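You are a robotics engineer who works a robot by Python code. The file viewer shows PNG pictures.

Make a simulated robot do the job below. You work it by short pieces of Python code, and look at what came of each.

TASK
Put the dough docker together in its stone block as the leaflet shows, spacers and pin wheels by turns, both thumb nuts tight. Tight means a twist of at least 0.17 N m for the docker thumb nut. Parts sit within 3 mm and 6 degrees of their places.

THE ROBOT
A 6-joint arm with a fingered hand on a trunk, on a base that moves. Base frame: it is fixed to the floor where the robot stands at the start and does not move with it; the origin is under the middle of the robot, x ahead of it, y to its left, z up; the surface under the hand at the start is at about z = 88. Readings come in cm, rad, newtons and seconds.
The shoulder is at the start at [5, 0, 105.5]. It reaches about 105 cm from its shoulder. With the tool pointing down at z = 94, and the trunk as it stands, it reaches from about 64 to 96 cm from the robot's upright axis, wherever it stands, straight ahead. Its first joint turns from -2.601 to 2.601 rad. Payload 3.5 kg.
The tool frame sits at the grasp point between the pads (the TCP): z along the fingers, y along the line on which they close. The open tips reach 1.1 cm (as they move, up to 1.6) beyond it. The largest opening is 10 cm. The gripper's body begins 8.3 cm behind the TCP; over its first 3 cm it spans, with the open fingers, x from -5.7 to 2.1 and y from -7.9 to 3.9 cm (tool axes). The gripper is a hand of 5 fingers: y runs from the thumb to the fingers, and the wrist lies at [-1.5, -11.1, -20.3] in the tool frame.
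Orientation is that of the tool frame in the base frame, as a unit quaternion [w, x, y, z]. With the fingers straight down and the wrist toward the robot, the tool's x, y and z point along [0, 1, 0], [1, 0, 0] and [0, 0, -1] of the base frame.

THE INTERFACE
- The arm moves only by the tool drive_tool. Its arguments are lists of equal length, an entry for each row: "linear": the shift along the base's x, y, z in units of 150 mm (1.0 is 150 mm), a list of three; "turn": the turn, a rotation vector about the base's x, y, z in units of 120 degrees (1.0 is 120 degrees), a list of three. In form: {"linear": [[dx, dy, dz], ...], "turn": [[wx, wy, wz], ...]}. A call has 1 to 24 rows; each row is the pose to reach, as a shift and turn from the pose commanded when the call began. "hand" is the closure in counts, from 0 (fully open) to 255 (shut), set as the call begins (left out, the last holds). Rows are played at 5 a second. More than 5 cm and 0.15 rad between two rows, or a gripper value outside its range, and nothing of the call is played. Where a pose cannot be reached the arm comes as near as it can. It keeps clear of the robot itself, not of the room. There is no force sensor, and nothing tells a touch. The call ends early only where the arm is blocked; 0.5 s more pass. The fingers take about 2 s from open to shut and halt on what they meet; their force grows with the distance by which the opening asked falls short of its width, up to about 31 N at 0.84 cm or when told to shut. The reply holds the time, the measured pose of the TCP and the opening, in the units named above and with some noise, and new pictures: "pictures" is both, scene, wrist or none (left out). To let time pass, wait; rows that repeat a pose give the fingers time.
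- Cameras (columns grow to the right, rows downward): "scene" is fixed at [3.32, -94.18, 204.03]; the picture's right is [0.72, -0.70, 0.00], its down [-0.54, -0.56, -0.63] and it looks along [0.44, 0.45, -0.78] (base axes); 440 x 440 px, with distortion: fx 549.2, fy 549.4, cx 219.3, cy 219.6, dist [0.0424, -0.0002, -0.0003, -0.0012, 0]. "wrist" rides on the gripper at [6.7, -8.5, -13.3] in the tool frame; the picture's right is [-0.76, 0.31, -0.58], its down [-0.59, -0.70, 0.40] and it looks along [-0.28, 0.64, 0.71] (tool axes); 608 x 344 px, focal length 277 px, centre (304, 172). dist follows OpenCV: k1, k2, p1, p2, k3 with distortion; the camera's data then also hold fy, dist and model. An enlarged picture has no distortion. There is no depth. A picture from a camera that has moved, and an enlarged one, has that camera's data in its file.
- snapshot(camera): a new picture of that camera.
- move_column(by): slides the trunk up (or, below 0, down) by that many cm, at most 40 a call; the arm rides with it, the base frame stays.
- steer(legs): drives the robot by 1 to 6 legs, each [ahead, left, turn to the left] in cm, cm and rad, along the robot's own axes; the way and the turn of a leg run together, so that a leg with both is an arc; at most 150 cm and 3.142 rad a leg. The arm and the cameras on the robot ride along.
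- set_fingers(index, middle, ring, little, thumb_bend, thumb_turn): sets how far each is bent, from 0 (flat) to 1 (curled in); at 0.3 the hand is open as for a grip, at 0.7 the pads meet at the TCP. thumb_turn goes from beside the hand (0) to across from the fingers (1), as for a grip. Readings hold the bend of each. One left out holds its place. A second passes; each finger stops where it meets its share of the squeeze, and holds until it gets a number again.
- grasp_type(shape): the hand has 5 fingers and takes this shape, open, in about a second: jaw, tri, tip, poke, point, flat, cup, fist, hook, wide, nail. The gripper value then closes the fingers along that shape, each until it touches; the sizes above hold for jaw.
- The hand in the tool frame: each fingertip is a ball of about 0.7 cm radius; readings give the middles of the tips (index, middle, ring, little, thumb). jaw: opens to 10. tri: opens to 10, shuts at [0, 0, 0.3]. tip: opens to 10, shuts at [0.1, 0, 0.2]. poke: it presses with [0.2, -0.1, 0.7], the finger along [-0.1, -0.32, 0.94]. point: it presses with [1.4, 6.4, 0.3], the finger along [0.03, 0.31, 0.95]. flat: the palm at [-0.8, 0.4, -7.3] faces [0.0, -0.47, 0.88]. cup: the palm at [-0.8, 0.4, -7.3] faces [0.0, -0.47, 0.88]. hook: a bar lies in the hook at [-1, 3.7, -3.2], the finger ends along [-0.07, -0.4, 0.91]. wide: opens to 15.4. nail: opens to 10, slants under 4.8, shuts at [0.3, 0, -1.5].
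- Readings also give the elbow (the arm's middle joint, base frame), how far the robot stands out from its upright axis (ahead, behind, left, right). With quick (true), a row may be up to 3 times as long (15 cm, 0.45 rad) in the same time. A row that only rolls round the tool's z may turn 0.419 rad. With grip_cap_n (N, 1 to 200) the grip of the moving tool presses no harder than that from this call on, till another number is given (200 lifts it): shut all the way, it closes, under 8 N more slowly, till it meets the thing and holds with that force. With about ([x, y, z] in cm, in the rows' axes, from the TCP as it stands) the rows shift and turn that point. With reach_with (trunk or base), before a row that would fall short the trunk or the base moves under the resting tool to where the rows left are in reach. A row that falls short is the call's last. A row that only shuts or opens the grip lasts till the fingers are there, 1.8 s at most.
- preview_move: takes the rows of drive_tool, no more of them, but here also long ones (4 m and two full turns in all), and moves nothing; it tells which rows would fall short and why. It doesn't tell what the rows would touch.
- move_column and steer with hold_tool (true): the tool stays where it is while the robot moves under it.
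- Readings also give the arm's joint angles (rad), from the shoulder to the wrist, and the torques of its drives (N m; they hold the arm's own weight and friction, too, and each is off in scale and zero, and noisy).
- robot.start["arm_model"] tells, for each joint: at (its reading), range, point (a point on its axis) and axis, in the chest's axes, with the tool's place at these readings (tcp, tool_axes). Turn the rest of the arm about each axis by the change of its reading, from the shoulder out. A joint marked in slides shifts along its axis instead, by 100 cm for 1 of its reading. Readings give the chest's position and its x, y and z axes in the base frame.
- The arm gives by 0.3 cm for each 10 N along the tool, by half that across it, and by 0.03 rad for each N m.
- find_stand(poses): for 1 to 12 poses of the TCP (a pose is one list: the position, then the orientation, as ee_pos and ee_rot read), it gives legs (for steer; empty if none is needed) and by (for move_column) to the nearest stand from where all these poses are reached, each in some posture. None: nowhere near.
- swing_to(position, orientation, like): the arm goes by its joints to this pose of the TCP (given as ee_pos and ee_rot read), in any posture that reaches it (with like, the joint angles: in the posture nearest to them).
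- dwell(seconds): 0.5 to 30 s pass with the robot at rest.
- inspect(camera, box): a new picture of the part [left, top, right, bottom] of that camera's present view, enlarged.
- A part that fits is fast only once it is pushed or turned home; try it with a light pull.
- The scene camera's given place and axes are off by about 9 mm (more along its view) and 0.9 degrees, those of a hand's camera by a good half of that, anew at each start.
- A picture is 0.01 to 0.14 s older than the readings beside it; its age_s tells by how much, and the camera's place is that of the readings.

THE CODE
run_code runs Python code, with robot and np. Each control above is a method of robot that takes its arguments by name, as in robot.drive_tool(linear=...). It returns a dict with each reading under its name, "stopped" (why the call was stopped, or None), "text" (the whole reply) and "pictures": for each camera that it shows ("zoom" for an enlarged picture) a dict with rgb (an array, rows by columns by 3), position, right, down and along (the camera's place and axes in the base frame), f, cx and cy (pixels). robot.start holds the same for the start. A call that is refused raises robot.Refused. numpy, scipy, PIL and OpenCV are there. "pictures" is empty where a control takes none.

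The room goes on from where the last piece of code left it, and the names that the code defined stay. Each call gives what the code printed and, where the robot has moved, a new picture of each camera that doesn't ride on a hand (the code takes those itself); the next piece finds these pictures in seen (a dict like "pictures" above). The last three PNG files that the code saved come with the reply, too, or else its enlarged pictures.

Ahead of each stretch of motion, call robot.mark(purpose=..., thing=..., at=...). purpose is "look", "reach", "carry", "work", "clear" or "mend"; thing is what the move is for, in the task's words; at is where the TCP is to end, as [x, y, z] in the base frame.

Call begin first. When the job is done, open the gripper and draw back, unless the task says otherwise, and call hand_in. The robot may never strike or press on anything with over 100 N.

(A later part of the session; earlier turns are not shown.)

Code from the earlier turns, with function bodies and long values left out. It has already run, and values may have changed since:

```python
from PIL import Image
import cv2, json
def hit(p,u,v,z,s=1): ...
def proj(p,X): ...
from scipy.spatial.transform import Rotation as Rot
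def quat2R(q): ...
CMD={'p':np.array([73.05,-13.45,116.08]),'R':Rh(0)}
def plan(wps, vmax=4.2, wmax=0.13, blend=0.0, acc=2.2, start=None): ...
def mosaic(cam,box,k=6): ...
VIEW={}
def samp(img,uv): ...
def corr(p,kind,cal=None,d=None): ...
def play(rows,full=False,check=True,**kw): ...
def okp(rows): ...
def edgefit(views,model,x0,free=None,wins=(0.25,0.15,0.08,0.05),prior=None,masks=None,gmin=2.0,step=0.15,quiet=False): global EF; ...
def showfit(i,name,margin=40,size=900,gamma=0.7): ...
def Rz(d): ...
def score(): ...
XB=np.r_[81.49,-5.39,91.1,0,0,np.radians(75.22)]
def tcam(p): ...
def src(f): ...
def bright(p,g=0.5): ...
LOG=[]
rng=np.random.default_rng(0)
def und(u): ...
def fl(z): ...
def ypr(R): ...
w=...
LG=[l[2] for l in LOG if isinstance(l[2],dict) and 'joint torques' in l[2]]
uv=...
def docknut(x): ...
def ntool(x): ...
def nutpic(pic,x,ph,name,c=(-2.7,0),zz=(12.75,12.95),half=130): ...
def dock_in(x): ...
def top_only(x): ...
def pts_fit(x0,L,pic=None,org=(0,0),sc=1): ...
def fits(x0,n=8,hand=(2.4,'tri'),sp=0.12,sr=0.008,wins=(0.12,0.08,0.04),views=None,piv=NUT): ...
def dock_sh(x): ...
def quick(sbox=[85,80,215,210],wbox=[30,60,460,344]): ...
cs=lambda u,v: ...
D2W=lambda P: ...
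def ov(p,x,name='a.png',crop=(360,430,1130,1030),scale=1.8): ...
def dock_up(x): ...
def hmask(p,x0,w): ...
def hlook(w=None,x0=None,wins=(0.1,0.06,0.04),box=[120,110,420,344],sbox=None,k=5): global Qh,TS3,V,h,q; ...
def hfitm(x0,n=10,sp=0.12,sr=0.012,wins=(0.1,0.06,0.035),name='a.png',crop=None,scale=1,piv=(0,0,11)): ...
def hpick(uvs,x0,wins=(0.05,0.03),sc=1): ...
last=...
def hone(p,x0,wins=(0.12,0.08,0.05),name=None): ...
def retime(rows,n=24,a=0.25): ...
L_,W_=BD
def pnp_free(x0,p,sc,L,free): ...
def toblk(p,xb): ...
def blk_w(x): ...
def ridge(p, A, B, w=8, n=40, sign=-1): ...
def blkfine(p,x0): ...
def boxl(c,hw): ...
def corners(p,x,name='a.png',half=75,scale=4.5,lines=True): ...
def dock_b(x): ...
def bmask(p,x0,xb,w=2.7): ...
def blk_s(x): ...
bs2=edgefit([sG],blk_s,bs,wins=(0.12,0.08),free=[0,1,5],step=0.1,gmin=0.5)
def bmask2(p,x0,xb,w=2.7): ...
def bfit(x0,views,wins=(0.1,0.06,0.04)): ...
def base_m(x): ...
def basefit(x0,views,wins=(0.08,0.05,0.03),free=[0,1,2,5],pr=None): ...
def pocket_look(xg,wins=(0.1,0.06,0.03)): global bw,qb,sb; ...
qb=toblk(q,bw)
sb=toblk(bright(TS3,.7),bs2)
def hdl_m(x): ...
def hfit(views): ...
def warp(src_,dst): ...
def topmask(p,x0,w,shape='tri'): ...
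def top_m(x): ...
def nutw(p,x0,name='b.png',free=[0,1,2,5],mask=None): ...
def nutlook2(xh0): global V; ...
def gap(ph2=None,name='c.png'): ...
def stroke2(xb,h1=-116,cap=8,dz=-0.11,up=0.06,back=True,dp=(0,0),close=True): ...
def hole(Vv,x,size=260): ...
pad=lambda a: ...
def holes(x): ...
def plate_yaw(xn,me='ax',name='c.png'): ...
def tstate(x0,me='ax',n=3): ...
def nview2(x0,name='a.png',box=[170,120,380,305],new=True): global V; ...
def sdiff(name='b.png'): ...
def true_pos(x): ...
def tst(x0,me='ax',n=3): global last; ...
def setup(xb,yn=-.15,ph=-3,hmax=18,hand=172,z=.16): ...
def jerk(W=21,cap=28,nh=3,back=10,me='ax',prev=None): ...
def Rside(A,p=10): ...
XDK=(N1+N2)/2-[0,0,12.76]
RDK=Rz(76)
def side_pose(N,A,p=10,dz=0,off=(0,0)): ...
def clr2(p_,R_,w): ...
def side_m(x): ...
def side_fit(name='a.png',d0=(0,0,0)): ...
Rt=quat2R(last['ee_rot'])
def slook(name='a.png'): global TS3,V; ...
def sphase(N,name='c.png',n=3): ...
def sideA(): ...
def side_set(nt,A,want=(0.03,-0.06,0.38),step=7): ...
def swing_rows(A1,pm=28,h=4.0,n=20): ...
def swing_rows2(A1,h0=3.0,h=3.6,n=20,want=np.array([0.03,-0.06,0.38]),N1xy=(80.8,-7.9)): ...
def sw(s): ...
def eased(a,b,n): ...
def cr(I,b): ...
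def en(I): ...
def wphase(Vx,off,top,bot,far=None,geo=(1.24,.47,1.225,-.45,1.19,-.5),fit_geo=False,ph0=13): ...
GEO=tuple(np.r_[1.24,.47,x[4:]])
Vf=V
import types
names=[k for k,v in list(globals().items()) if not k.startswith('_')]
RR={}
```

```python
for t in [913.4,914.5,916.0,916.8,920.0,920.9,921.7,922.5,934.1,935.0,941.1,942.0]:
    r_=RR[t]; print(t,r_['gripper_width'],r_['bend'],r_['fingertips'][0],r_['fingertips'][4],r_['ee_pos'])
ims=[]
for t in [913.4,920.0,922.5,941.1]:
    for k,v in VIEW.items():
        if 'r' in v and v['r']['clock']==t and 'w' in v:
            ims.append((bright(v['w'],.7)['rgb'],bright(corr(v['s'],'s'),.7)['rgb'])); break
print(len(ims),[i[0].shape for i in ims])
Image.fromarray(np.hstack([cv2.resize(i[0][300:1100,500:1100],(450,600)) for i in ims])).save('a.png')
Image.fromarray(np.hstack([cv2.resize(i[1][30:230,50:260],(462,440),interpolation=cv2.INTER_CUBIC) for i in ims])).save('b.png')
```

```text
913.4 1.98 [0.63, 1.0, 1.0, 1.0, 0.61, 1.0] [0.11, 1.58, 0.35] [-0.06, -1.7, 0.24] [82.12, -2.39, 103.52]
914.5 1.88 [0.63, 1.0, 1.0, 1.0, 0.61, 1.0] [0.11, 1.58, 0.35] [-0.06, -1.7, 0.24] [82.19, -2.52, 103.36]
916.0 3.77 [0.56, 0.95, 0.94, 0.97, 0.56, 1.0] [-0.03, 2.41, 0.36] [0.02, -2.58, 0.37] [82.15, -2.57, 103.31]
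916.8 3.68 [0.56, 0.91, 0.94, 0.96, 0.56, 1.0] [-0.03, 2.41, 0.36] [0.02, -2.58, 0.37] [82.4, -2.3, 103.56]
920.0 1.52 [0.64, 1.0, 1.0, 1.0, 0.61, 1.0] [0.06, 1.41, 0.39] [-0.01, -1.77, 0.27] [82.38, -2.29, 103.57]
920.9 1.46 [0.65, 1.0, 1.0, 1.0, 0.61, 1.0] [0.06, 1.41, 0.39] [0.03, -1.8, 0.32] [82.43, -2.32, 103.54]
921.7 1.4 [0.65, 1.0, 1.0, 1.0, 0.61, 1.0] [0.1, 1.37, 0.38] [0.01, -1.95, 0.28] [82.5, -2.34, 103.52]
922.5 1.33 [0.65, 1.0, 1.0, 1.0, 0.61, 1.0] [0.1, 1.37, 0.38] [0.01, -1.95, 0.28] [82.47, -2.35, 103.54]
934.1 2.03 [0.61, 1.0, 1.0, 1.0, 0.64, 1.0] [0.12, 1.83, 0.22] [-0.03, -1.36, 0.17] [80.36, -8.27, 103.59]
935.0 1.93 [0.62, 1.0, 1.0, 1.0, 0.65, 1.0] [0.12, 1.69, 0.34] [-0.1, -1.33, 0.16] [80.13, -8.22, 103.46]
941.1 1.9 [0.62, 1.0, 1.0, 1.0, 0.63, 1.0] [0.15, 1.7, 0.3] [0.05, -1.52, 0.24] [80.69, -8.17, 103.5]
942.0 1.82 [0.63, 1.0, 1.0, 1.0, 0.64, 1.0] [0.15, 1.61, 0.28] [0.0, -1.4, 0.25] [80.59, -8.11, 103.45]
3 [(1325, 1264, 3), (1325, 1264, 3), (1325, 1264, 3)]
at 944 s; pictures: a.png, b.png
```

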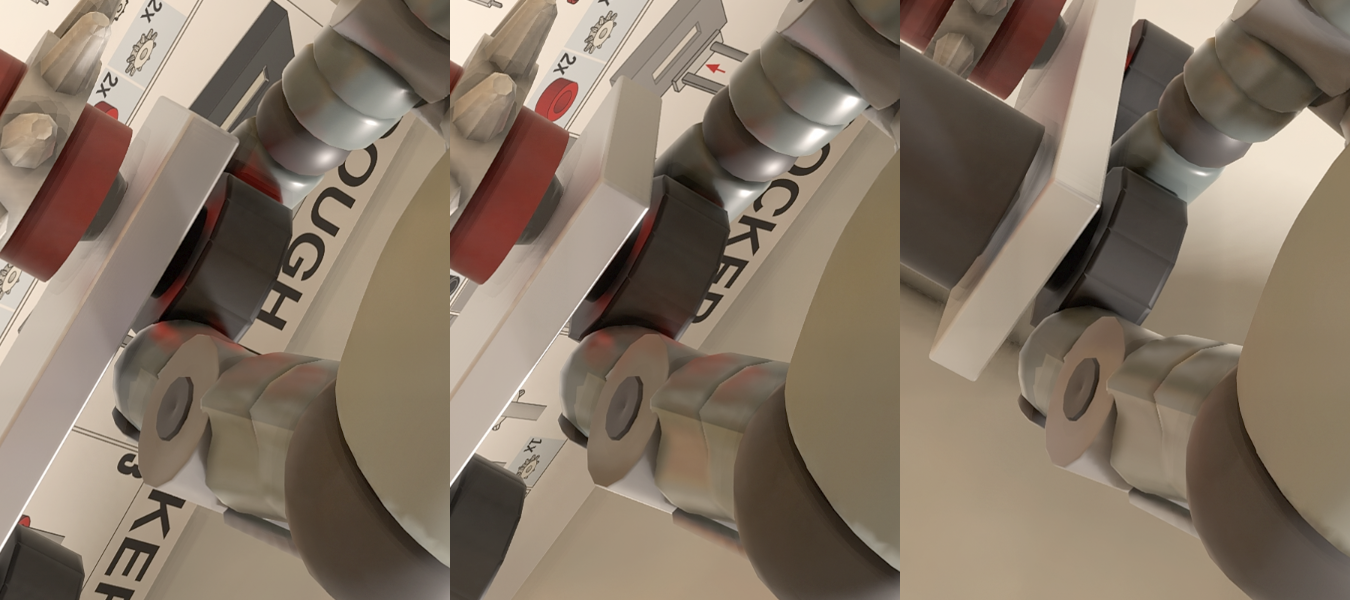

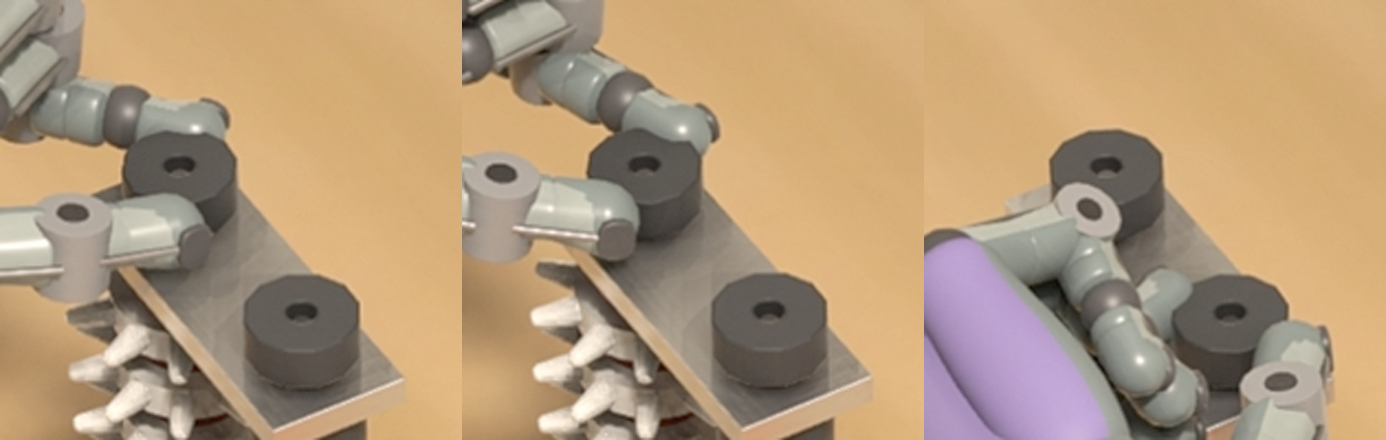

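```python
p0=CMD['p'].copy(); R0=CMD['R']
rows=plan([(p0+[0,0,3.0],None,1.6),(p0+[-4,-1,5.0],None,3.0),(np.array([68.,-11.,110.]),None,3.6)],blend=1.0)
print(okp(rows)[0],[min(clr2(p_,R_,4.1).items(),key=lambda kv:kv[1]) for p_,R_ in rows])
robot.mark(purpose='clear',thing='dough docker',at=[68.0,-11.0,110.0])
r=play(rows)
TS3=corr(mosaic('scene',[165,95,238,168]),'s')
sphase(np.array([80.8,-7.9,103.84]),'d.png',3); sphase(np.array([82.2,-2.7,103.84]),'d.png',3)
sdiff('b.png')
w=robot.snapshot(camera='wrist')['pictures']['wrist']; t=tcam(w); Rt=quat2R(last['ee_rot'])
uv=proj(t,Rt.inv().apply(np.array([[81.5,-5.4,90],[81.5,-5.4,105],[77.2,-21.3,96.4],[83,1,97]])-last['ee_pos'])); print(uv.round())
Image.fromarray(w['rgb']).resize((1216,688)).save('a.png')
```

```text
False [('nut', 0.95), ('nut', 1.98), ('nut', 3.24), ('nut', 5.24), ('nut', 7.92), ('nut', 10.79), ('nut', 12.16)]
Traceback (most recent call last):
  File "code480", line 5, in <module>
    r=play(rows)
  File "code15", line 7, in play
    if 'fall short' in t: raise RuntimeError(t)
                          ^^^^^^^^^^^^^^^^^^^^^
RuntimeError: would fall short: row 7 (row 7: joint 3 at its end (1 is at the shoulder); short by 0.7 cm and 0.0 rad; the last pose is in reach with the trunk moved by -15.0 cm; with reach_with the robot looks for a place from which the rows are in reach)
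fingertips at the last pose, as now bent (base frame): [[68.6, -8.3, 109.8], [64.9, -12.0, 111.4], [64.1, -12.5, 113.0], [63.4, -12.3, 114.1], [68.1, -13.7, 109.9]]
at 944 s; pictures: scene
```

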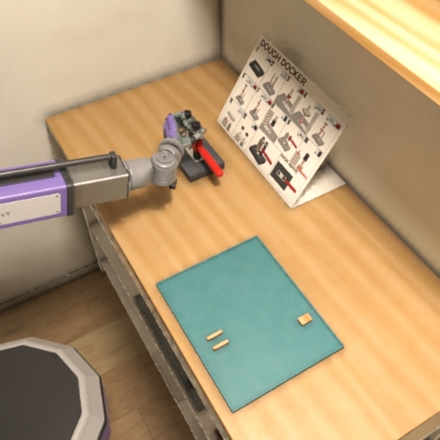

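```python
pe=np.array([71.5,-12.,112.])
rows=plan([(p0+[0,0,3.0],None,1.6),(p0+[-3,-1,5.5],None,3.0),(pe,None,3.6)],blend=1.0)
print(okp(rows)[0],[min(clr2(p_,R_,4.1).items(),key=lambda kv:kv[1]) for p_,R_ in rows])
robot.mark(purpose='clear',thing='dough docker',at=[float(v) for v in pe])
r=play(rows)
TS3=corr(mosaic('scene',[165,95,238,168]),'s')
sphase(np.array([80.8,-7.9,103.84]),'d.png',3); sphase(np.array([82.2,-2.7,103.84]),'d.png',3)
sdiff('b.png')
w=robot.snapshot(camera='wrist')['pictures']['wrist']; t=tcam(w); Rt=quat2R(last['ee_rot'])
uv=proj(t,Rt.inv().apply(np.array([[81.5,-5.4,90],[81.5,-5.4,105],[77.2,-21.3,96.4],[83,1,97]])-last['ee_pos'])); print(uv.round())
Image.fromarray(w['rgb']).resize((1216,688)).save('a.png')
```

```text
True [('nut', 0.88), ('nut', 1.82), ('nut', 3.02), ('nut', 4.85), ('nut', 7.1), ('nut', 9.49), ('nut', 10.62)]
t 945.6 pos [71.56, -12.04, 112.0] err [ 0.06 -0.04  0.  ] rot(deg) [ 0.08 -0.1  -0.07] w 3.91 stopped None
scene phase [5.7 5.8 8.1] xy [80.76 -7.85] 111
scene phase [17.4 17.4 17.4] xy [82.22 -2.65] 149
[[ 74.  75.]
 [223. 160.]
 [-90. 261.]
 [185.  89.]]
at 946 s; pictures: scene, d.png, b.png, a.png
```

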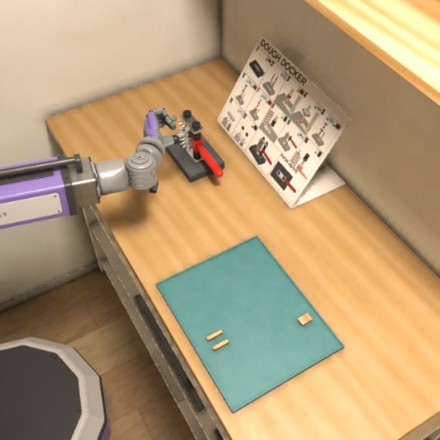

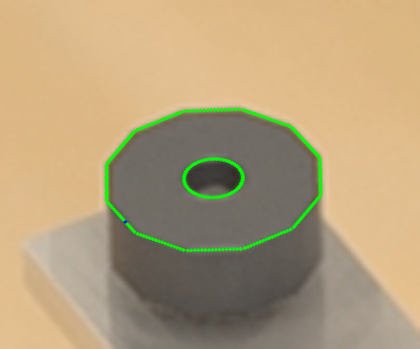

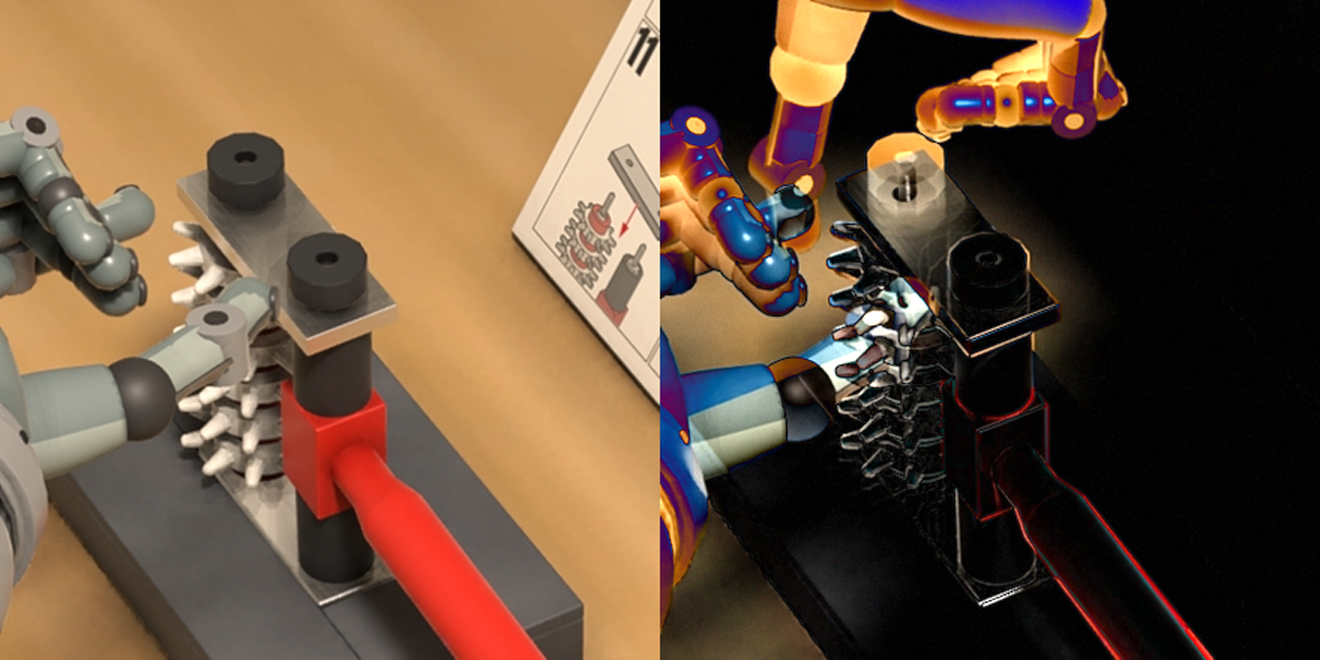

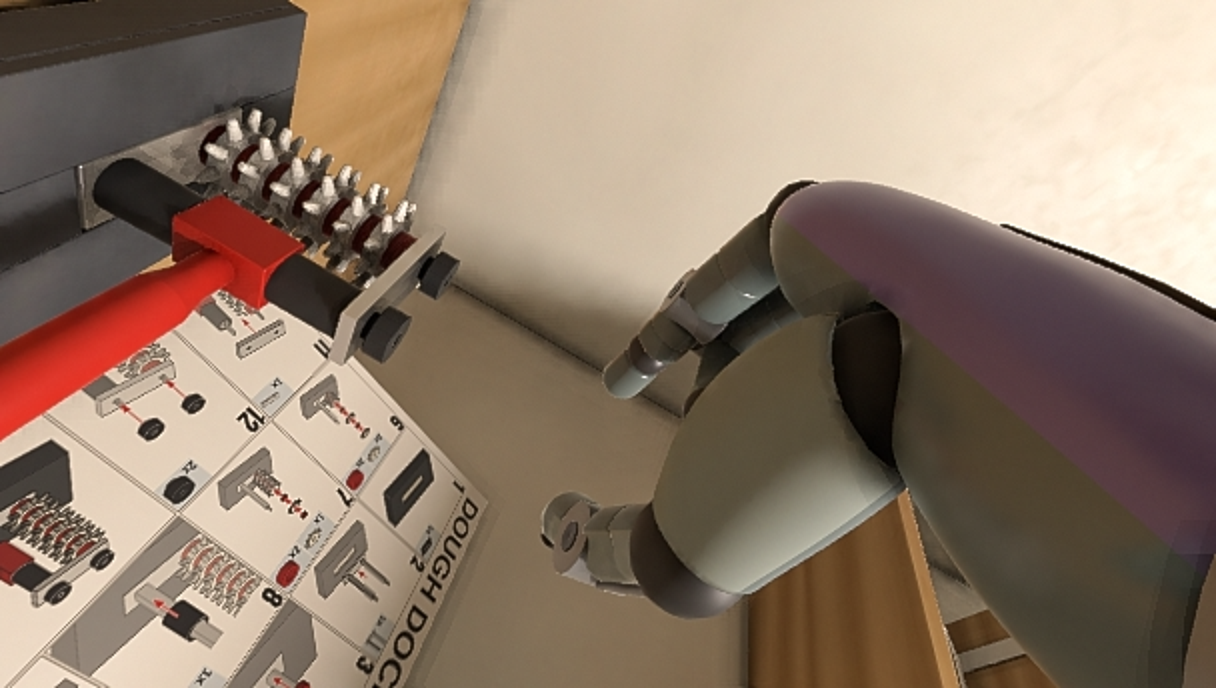

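```python
W=mosaic('wrist',[0,20,260,344],5)
I=bright(W,.7)['rgb']; print(I.shape)
im=Image.fromarray(I).rotate(122,expand=True,resample=Image.BICUBIC,fillcolor=(255,255,255)); im.thumbnail((1500,1500)); im.save('a.png')
S=mosaic('scene',[150,95,250,195]); Image.fromarray(bright(S,.75)['rgb']).resize((1000,1000),Image.BICUBIC).save('b.png')
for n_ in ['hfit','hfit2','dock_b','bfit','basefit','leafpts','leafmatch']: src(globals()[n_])
print(XB,XDK,ypr(RDK))
```

```text
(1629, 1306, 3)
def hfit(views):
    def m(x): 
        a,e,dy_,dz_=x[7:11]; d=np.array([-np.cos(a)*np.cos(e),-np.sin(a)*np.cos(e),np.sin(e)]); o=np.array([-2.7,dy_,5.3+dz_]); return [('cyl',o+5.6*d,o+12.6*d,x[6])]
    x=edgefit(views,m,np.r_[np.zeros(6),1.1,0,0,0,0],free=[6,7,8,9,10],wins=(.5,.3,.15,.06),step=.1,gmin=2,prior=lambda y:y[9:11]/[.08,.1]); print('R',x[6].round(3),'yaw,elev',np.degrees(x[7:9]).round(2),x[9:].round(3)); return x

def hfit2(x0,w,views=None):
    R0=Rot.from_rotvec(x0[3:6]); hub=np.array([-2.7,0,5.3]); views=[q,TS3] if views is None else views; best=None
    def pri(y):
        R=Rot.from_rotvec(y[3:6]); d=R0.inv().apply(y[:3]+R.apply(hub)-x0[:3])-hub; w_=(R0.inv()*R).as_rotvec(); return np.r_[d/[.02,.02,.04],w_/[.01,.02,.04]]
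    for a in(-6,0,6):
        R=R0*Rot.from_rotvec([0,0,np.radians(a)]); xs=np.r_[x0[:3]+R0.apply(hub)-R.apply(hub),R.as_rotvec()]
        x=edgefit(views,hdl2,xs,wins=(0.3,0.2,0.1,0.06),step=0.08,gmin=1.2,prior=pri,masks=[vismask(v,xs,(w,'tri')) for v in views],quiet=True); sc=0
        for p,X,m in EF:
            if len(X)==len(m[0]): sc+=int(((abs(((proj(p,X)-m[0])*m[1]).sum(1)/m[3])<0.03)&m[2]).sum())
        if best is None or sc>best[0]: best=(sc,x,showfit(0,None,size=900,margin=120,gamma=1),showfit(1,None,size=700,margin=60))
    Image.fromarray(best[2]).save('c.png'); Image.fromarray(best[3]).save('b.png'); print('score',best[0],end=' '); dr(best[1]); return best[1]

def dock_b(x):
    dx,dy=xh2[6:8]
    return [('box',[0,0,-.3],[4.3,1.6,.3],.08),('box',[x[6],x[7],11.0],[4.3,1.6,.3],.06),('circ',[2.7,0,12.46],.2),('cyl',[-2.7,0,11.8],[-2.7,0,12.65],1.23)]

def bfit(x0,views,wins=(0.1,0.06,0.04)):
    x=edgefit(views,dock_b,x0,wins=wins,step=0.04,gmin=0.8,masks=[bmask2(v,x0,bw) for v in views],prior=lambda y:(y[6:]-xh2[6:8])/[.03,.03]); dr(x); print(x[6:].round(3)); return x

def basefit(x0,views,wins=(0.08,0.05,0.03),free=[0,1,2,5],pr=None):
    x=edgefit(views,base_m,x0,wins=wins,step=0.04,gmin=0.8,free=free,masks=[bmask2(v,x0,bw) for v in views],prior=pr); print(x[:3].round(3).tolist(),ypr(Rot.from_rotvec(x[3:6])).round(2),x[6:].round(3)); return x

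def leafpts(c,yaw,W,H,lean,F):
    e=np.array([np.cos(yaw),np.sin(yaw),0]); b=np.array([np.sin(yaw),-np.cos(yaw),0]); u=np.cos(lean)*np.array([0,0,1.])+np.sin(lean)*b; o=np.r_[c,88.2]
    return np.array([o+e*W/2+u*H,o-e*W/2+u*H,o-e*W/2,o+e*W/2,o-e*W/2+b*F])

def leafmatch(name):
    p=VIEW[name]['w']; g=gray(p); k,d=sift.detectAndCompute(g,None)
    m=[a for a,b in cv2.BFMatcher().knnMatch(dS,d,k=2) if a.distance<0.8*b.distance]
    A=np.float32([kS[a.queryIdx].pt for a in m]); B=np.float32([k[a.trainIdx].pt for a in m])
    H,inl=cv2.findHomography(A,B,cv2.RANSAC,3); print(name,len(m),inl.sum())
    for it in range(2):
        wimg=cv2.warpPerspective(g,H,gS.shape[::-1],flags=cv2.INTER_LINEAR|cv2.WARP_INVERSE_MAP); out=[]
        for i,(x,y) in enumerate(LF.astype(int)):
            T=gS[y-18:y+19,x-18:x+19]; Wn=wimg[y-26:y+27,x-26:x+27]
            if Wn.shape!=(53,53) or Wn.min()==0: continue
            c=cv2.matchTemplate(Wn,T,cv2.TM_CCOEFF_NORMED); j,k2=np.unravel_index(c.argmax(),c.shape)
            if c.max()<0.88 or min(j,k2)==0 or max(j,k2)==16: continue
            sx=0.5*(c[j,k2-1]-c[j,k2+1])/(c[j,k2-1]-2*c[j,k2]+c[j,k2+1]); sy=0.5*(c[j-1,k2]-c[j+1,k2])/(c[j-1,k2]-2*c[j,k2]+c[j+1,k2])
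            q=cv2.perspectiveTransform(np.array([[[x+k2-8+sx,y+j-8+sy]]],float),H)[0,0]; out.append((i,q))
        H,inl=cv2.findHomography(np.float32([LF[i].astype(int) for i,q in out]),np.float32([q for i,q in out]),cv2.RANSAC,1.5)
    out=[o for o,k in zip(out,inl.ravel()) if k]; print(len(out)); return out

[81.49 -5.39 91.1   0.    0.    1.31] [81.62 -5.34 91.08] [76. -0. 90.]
at 946 s; pictures: a.png, b.png
```

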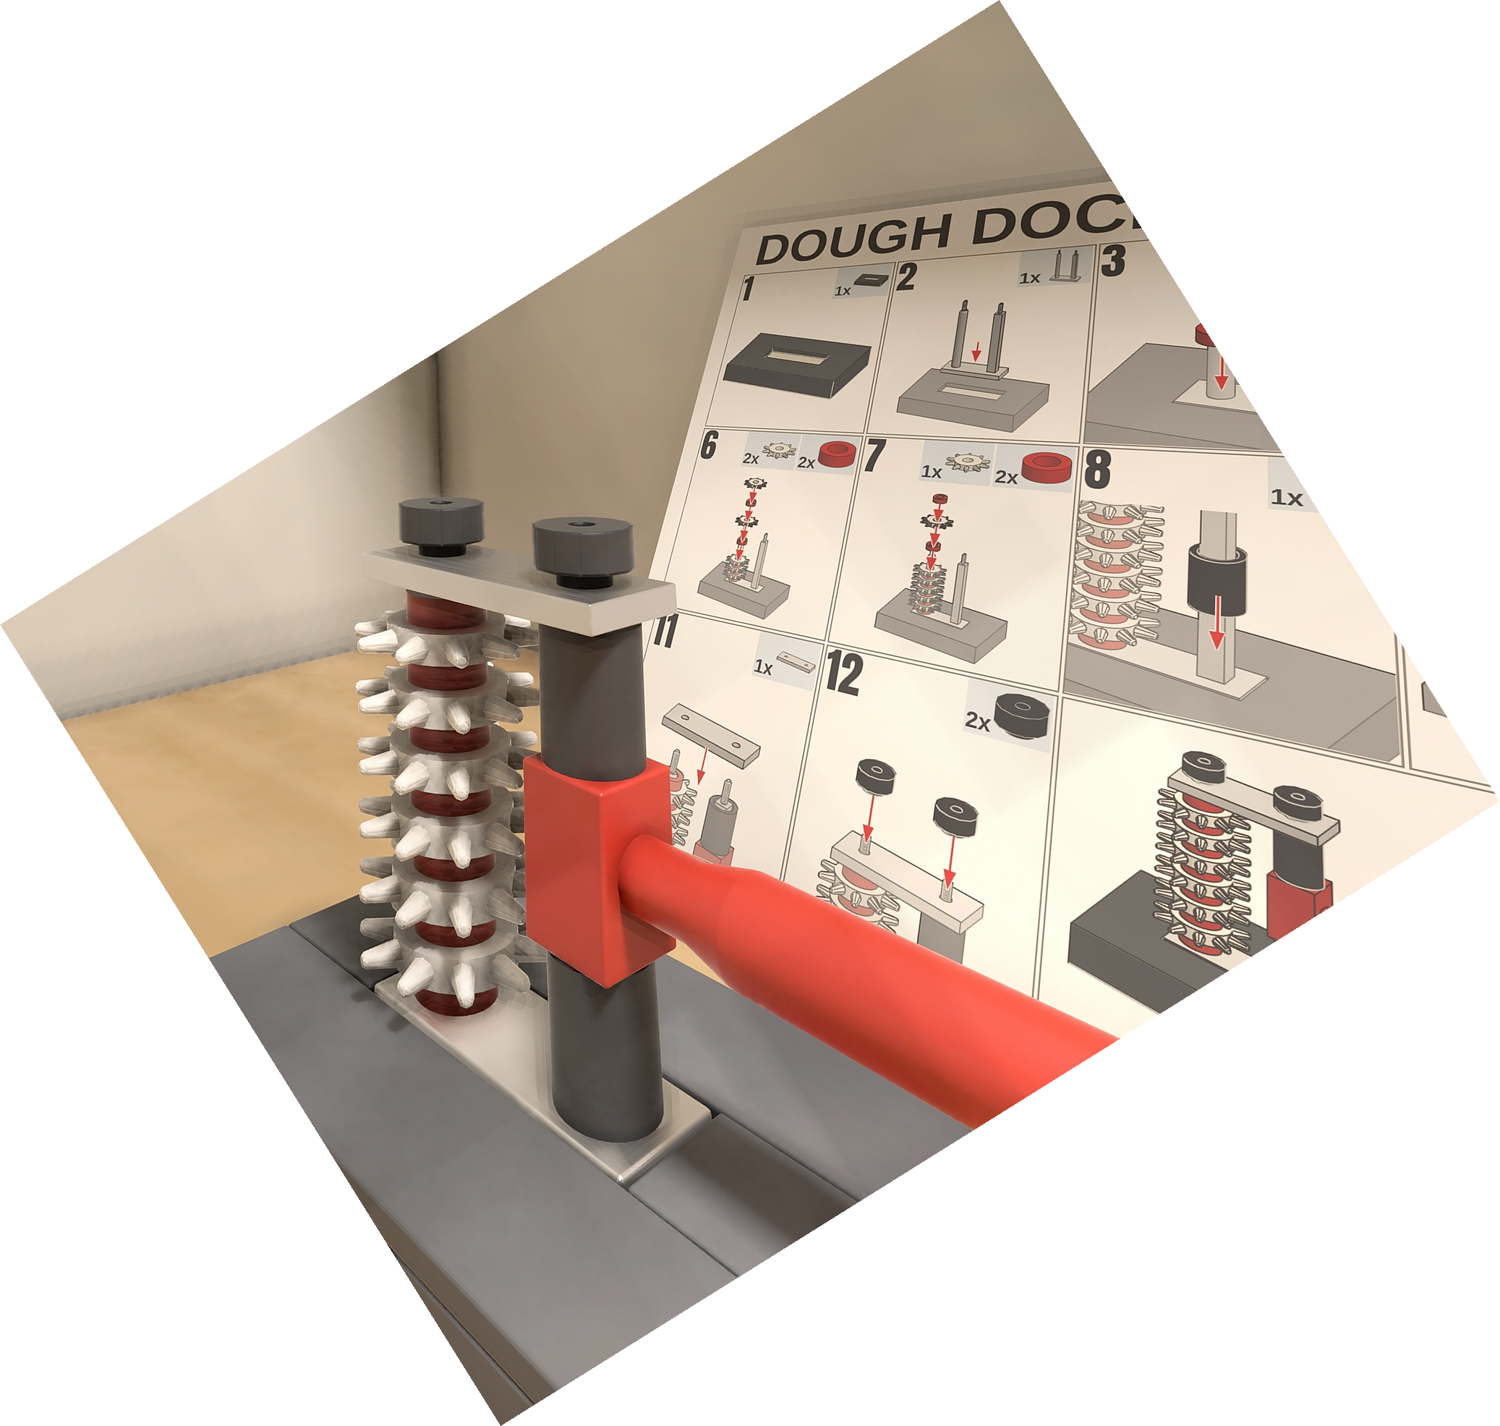

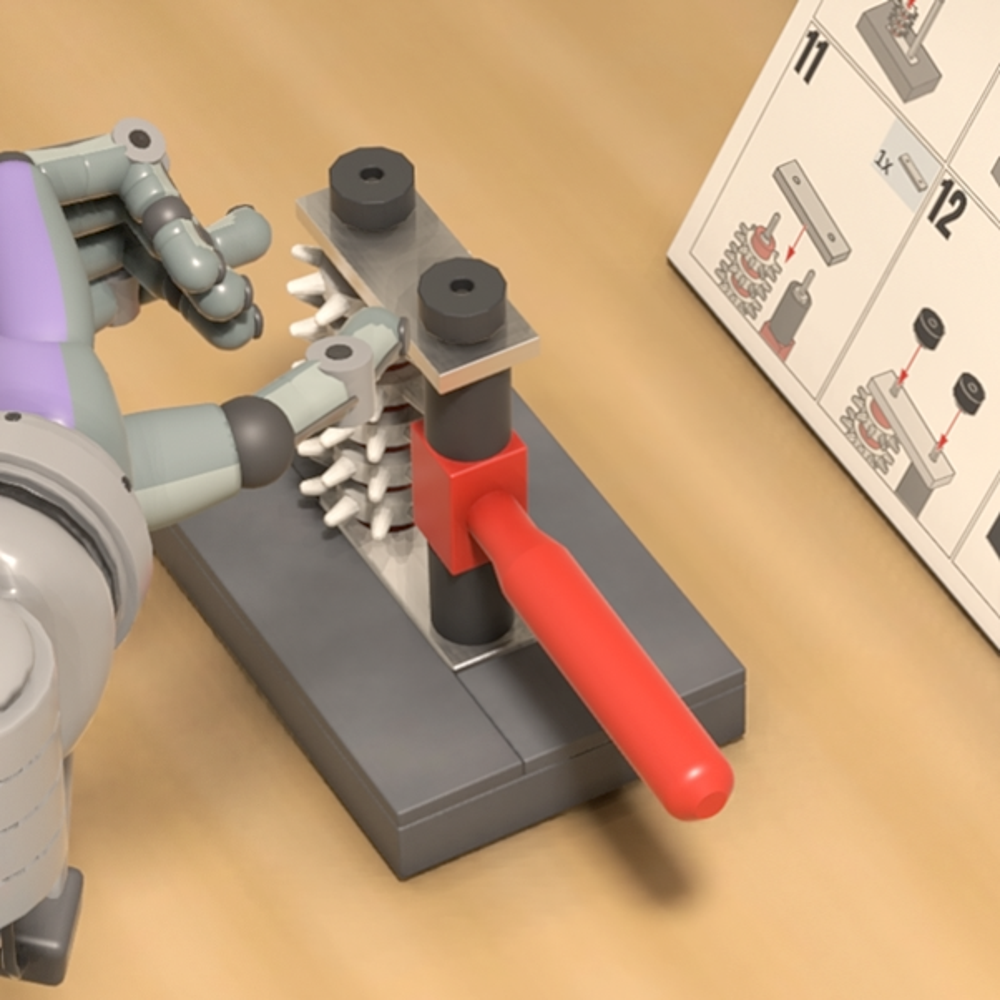

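```python
t=tcam(W); Rt=quat2R(last['ee_rot']); qw_=dict(bright(t,.7)); qw_['position']=np.array(last['ee_pos'])+Rt.apply(t['position'])
for k in('right','down','along'): qw_[k]=Rt.apply(t[k])
SS=bright(corr(mosaic('scene',[160,105,240,185]),'s'),.7)
print(bs2,L_,W_)
# frame in the wrist picture: base plate, top plate, nuts
def fm(x):
    return [('line',[-4.28,1.58,-.02],[3.9,1.58,-.02]),('line',[-4.28,1.5,-.02],[-4.28,-1.5,-.02]),('box',[x[6],x[7],11.0],[4.3,1.6,.3],.06),('cyl',[-2.7,0,11.8],[-2.7,0,12.65],1.23),('cyl',[2.7,0,11.8],[2.7,0,12.65],1.23)]
x0=np.r_[XDK,RDK.as_rotvec(),.08,.02]; best=None
for k in range(8):
    xs=x0.copy(); xs[:3]+=rng.normal(0,.12,3)*(k>0)
    x=edgefit([qw_],fm,xs,wins=(.3,.15,.08,.04),step=.05,gmin=1,quiet=True,prior=lambda y:np.r_[(y[6:]-[.08,.02])/.03]); s=score()
    if best is None or s>best[0]: best=(s,x,showfit(0,None,size=1000,margin=120,gamma=1))
xf=best[1]; print(best[0],xf[:3].round(2),ypr(Rot.from_rotvec(xf[3:6])).round(2),xf[6:].round(2)); Image.fromarray(best[2]).save('a.png')
qb_n=toblk(qw_,xf); sb_n=toblk(SS,bs2)
xh_=hfit([qb_n,sb_n]); Image.fromarray(showfit(0,None,size=900,margin=120,gamma=1)).save('b.png'); Image.fromarray(showfit(1,None,size=700,margin=80,gamma=1)).save('c.png')
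```

```text
[81.49 -5.34 91.1   0.    0.    1.31] 8.530275422210318 5.846147908941575
485 [81.18 -5.64 91.38] [73.91 -0.52 89.98] [-0.75  0.81]
edges [54, 138] inl 0.85 med 0.004 sd [0.007, 0.0, 0.019, 0.025, 0.124]
R 1.111 yaw,elev [-0.38 -2.45] [0.13 0.05]
at 946 s; pictures: a.png, b.png, c.png
```

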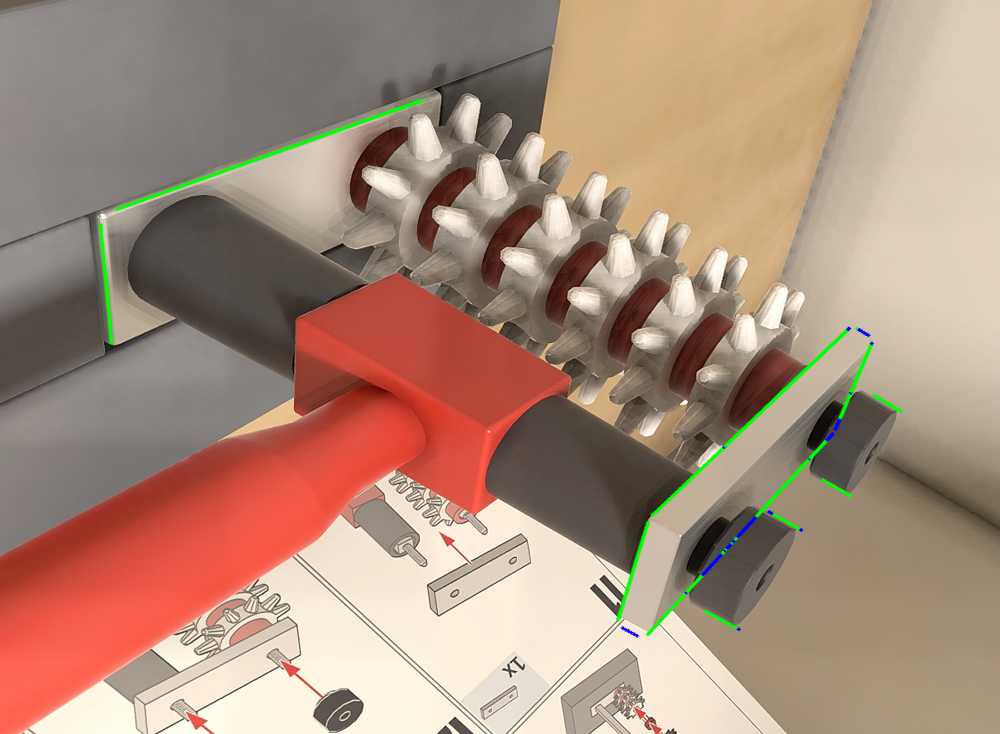

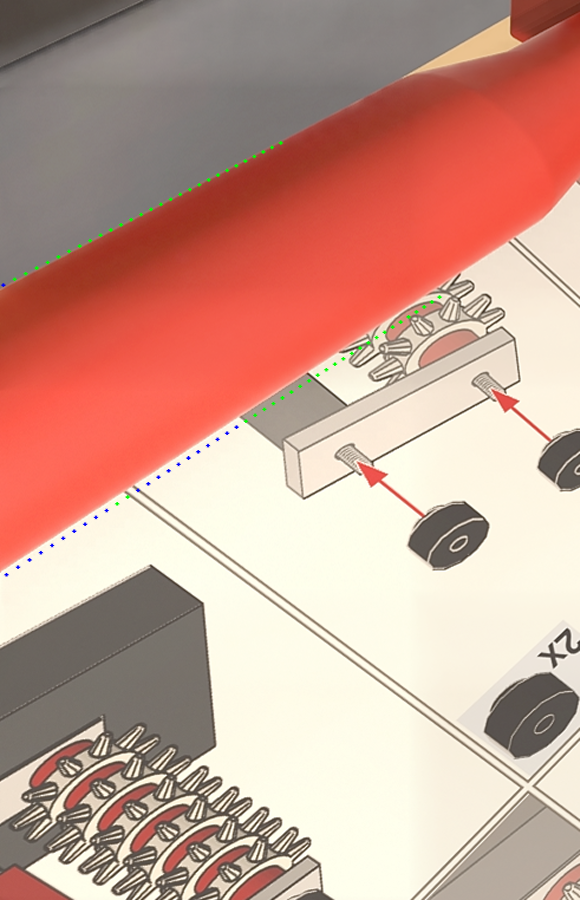

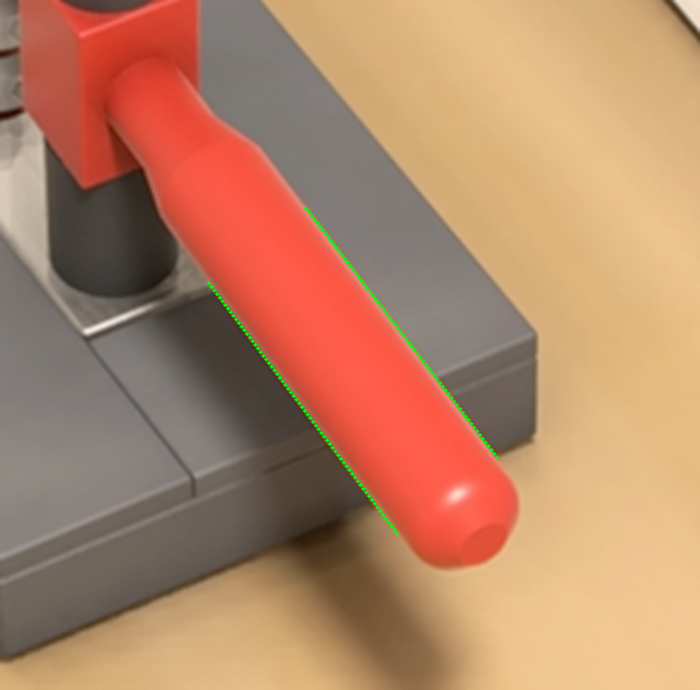

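```python
def fm(x):
    return [('box',[.08,.02,11.0],[4.3,1.6,.3],.06),('cyl',[-2.7,0,11.85],[-2.7,0,12.65],1.22),('cyl',[2.7,0,11.85],[2.7,0,12.65],1.22),('line',[-4.28,1.58,-.02],[3.9,1.58,-.02]),('line',[-4.28,1.5,-.02],[-4.28,-1.5,-.02])]
best=None; d=XDK+[0,0,10]-qw_['position']; d/=np.linalg.norm(d)
for k in range(14):
    xs=np.r_[XDK,Rz(75.2).as_rotvec()]; xs[:3]+=(rng.normal(0,.15,3)+d*rng.normal(-.3,.5))*(k>0)
    x=edgefit([qw_],fm,xs,wins=(.3,.15,.08,.04),step=.05,gmin=1,quiet=True,prior=lambda y:y[3:5]/.003); s=score()
    print(s,x[:3].round(2),ypr(Rot.from_rotvec(x[3:6])).round(1))
    if best is None or s>best[0]: best=(s,x,showfit(0,None,size=1000,margin=120,gamma=1))
xf=best[1]; Image.fromarray(best[2]).save('a.png')
def redonly(p):
    o=dict(p); a=p['rgb'].astype(float); m=np.clip(((a[...,0]-a[...,1])/(a[...,0]+10)-.2)*5,0,1); o['rgb']=np.repeat((m*255).astype(np.uint8)[...,None],3,2); return o
qb_n=toblk(redonly(qw_),xf)
xh_=hfit([qb_n,sb_n]); Image.fromarray(showfit(0,None,size=700,margin=120,gamma=1)).save('b.png')
print('earlier:'); hfit([qb,sb]);
```

```text
397 [81.62 -5.42 91.05] [74.8  0.2 90.7]
298 [81.59 -5.44 91.11] [75.8  0.4 91.3]
351 [81.57 -5.45 91.11] [75.3  0.4 91.2]
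403 [81.62 -5.42 91.05] [74.8  0.2 90.7]
385 [81.62 -5.42 91.06] [74.8  0.2 90.7]
375 [81.51 -5.59 91.12] [74.7  0.1 91.2]
317 [82.16 -4.78 90.92] [76.6  0.3 80.7]
399 [81.62 -5.42 91.05] [74.8  0.2 90.7]
307 [81.41 -5.42 91.13] [76.6  0.5 90.8]
383 [81.18 -5.83 91.2 ] [74.9 -0.2 91.2]
396 [81.62 -5.42 91.05] [74.8  0.2 90.7]
290 [80.9  -6.11 91.9 ] [72.5 -0.8 90.8]
232 [82.47 -5.02 90.95] [76.9  0.8 92.2]
304 [81.41 -5.4  91.11] [76.4  0.5 90.6]
edges [71, 138] inl 0.4 med 0.038 sd None
R 1.085 yaw,elev [-61.84  20.2 ] [ 0.32 -0.03]
earlier:
edges [109, 134] inl 0.39 med 0.058 sd [0.007, 0.008, 0.018, 0.039, 0.087]
R 0.975 yaw,elev [-2.08  1.44] [ 0.01 -0.  ]
at 946 s; pictures: a.png, b.png
```

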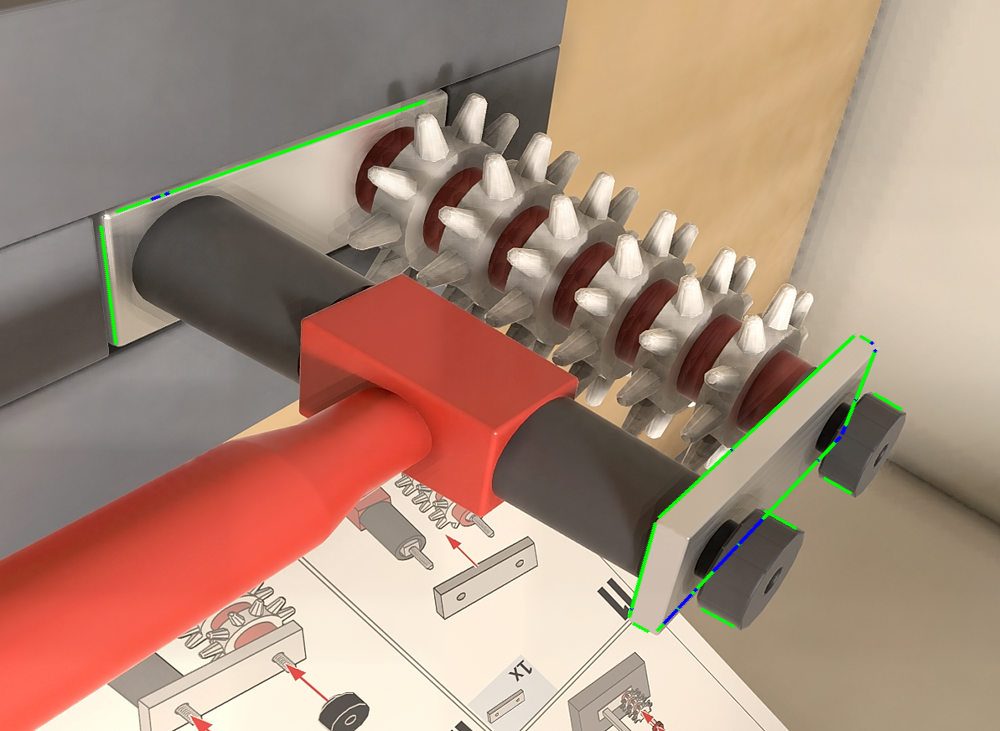

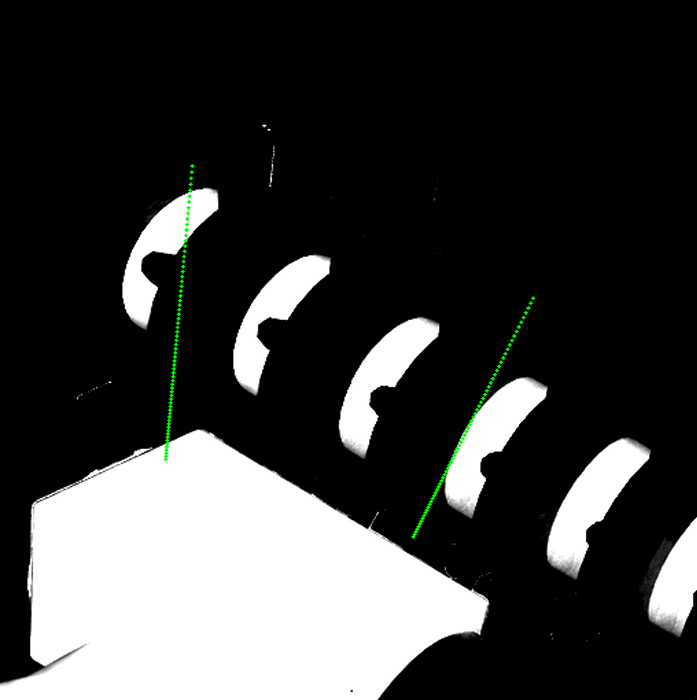

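```python
def midplane(p,srange):
    M=redonly(p)['rgb'][...,0].astype(np.float32); M=cv2.GaussianBlur(M,(0,0),1); out=[]
    for s in srange:
        X=np.array([-2.7-s,0,5.3]); v=X-p['position']; n=np.cross([1,0,0],v); n/=np.linalg.norm(n); u=np.arange(-2.2,2.2,.01); uv=proj(p,X+u[:,None]*n)
        H,Wd=M.shape
        if uv.min()<1 or uv[:,0].max()>Wd-2 or uv[:,1].max()>H-2: continue
        I=samp(M,uv)>127; c=len(u)//2
        if not I[c]: continue
        a=c; b=c
        while a>0 and I[a]: a-=1
        while b<len(u)-1 and I[b]: b+=1
        if a>0 and b<len(u)-1: out.append((s,(u[a]+u[b])/2,(u[b]-u[a])/2,*n))
    return np.array(out)
ow=midplane(toblk(qw_,xf),np.arange(2.5,14,.5)); os_=midplane(toblk(corr(mosaic('scene',[160,105,240,185]),'s'),bs2),np.arange(4.5,14,.5))
print(ow.round(2)); print(os_.round(2))
A=[];B=[]
for o in(ow,os_):
    o=o[(o[:,2]<1.25)]
    for s,m,r_,nx,ny,nz in o: A.append([ny*s,nz*s,ny,nz]); B.append(m)
A+= [[0,0,.5,0],[0,0,0,.5]]; B+=[0,0]
z=np.linalg.lstsq(np.array(A),np.array(B),rcond=None)[0]; print('yaw,elev',np.degrees([-z[0],z[1]]).round(1),'hub offset',z[2:].round(2))
```

```text
[[ 2.5   0.07  0.79  0.    0.52 -0.86]
 [ 3.    0.08  0.88  0.    0.52 -0.86]
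 [ 3.5   0.11  0.99  0.    0.52 -0.86]
 [ 4.    0.12  1.09  0.    0.52 -0.86]
 [ 4.5   0.14  1.1   0.    0.52 -0.86]
 [ 5.    0.15  1.1   0.    0.52 -0.86]
 [ 5.5   0.17  1.1   0.    0.52 -0.86]
 [ 6.    0.18  1.1   0.    0.52 -0.86]
 [ 6.5   0.19  1.1   0.    0.52 -0.86]
 [ 7.    0.21  1.1   0.    0.52 -0.86]
 [ 7.5   0.22  1.1   0.    0.52 -0.86]]
[[ 4.5   0.2   1.14  0.    0.9  -0.44]
 [ 5.    0.2   1.13  0.    0.9  -0.44]
 [ 5.5   0.22  1.13  0.    0.9  -0.44]
 [ 6.    0.26  1.16  0.    0.9  -0.44]
 [ 6.5   0.27  1.15  0.    0.9  -0.44]
 [ 7.    0.29  1.16  0.    0.9  -0.44]
 [ 7.5   0.3   1.16  0.    0.9  -0.44]
 [ 8.    0.31  1.16  0.    0.9  -0.44]
 [ 8.5   0.33  1.16  0.    0.9  -0.44]
 [ 9.    0.34  1.16  0.    0.9  -0.44]
 [ 9.5   0.35  1.15  0.    0.9  -0.44]
 [10.    0.36  1.16  0.    0.9  -0.44]
 [10.5   0.38  1.16  0.    0.9  -0.44]
 [11.    0.38  1.17  0.    0.9  -0.44]
 [11.5   0.38  1.17  0.    0.9  -0.44]
 [12.    0.4   1.18  0.    0.9  -0.44]
 [12.5   0.41  1.18  0.    0.9  -0.44]
 [13.    0.42  1.17  0.    0.9  -0.44]
 [13.5   0.43  1.14  0.    0.9  -0.44]]
yaw,elev [-1.4 -0.8] hub offset [0.09 0.02]
at 946 s; pictures: 5733_zoom.png, 5734_zoom.png, 5735_zoom.png
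```

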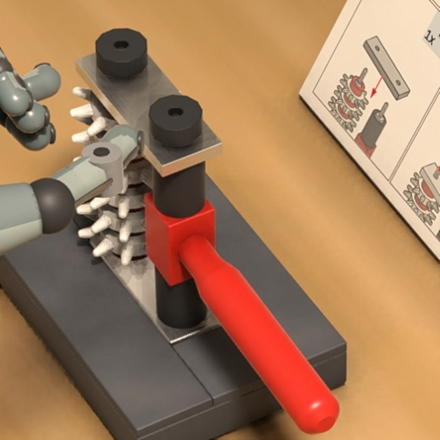

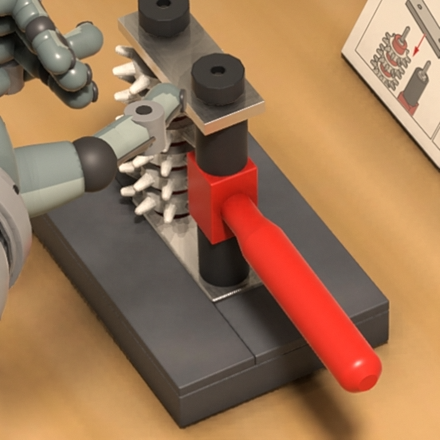

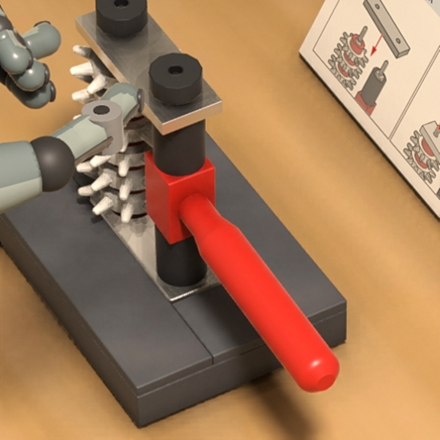

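```python
S0=robot.start['pictures']['scene']; S1_=robot.snapshot(camera='scene')['pictures']['scene']
a=cv2.resize(S0['rgb'],None,fx=2,fy=2,interpolation=cv2.INTER_CUBIC); b=cv2.resize(S1_['rgb'],None,fx=2,fy=2,interpolation=cv2.INTER_CUBIC)
Image.fromarray(np.hstack([a,b])).save('a.png')
Image.fromarray(cv2.resize(((S0['rgb'].astype(int)+S1_['rgb'])//2).astype(np.uint8)[20:230,150:370],None,fx=5,fy=5,interpolation=cv2.INTER_CUBIC)).save('b.png')
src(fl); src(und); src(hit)
```

```text
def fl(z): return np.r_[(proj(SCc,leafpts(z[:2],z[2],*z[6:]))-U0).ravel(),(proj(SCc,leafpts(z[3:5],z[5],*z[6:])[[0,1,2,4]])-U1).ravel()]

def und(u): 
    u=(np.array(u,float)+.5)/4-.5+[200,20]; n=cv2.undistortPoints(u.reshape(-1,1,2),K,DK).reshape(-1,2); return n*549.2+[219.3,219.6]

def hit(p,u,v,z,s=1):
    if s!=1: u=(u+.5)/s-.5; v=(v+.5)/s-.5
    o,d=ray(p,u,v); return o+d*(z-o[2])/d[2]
at 946 s; pictures: a.png, b.png
```

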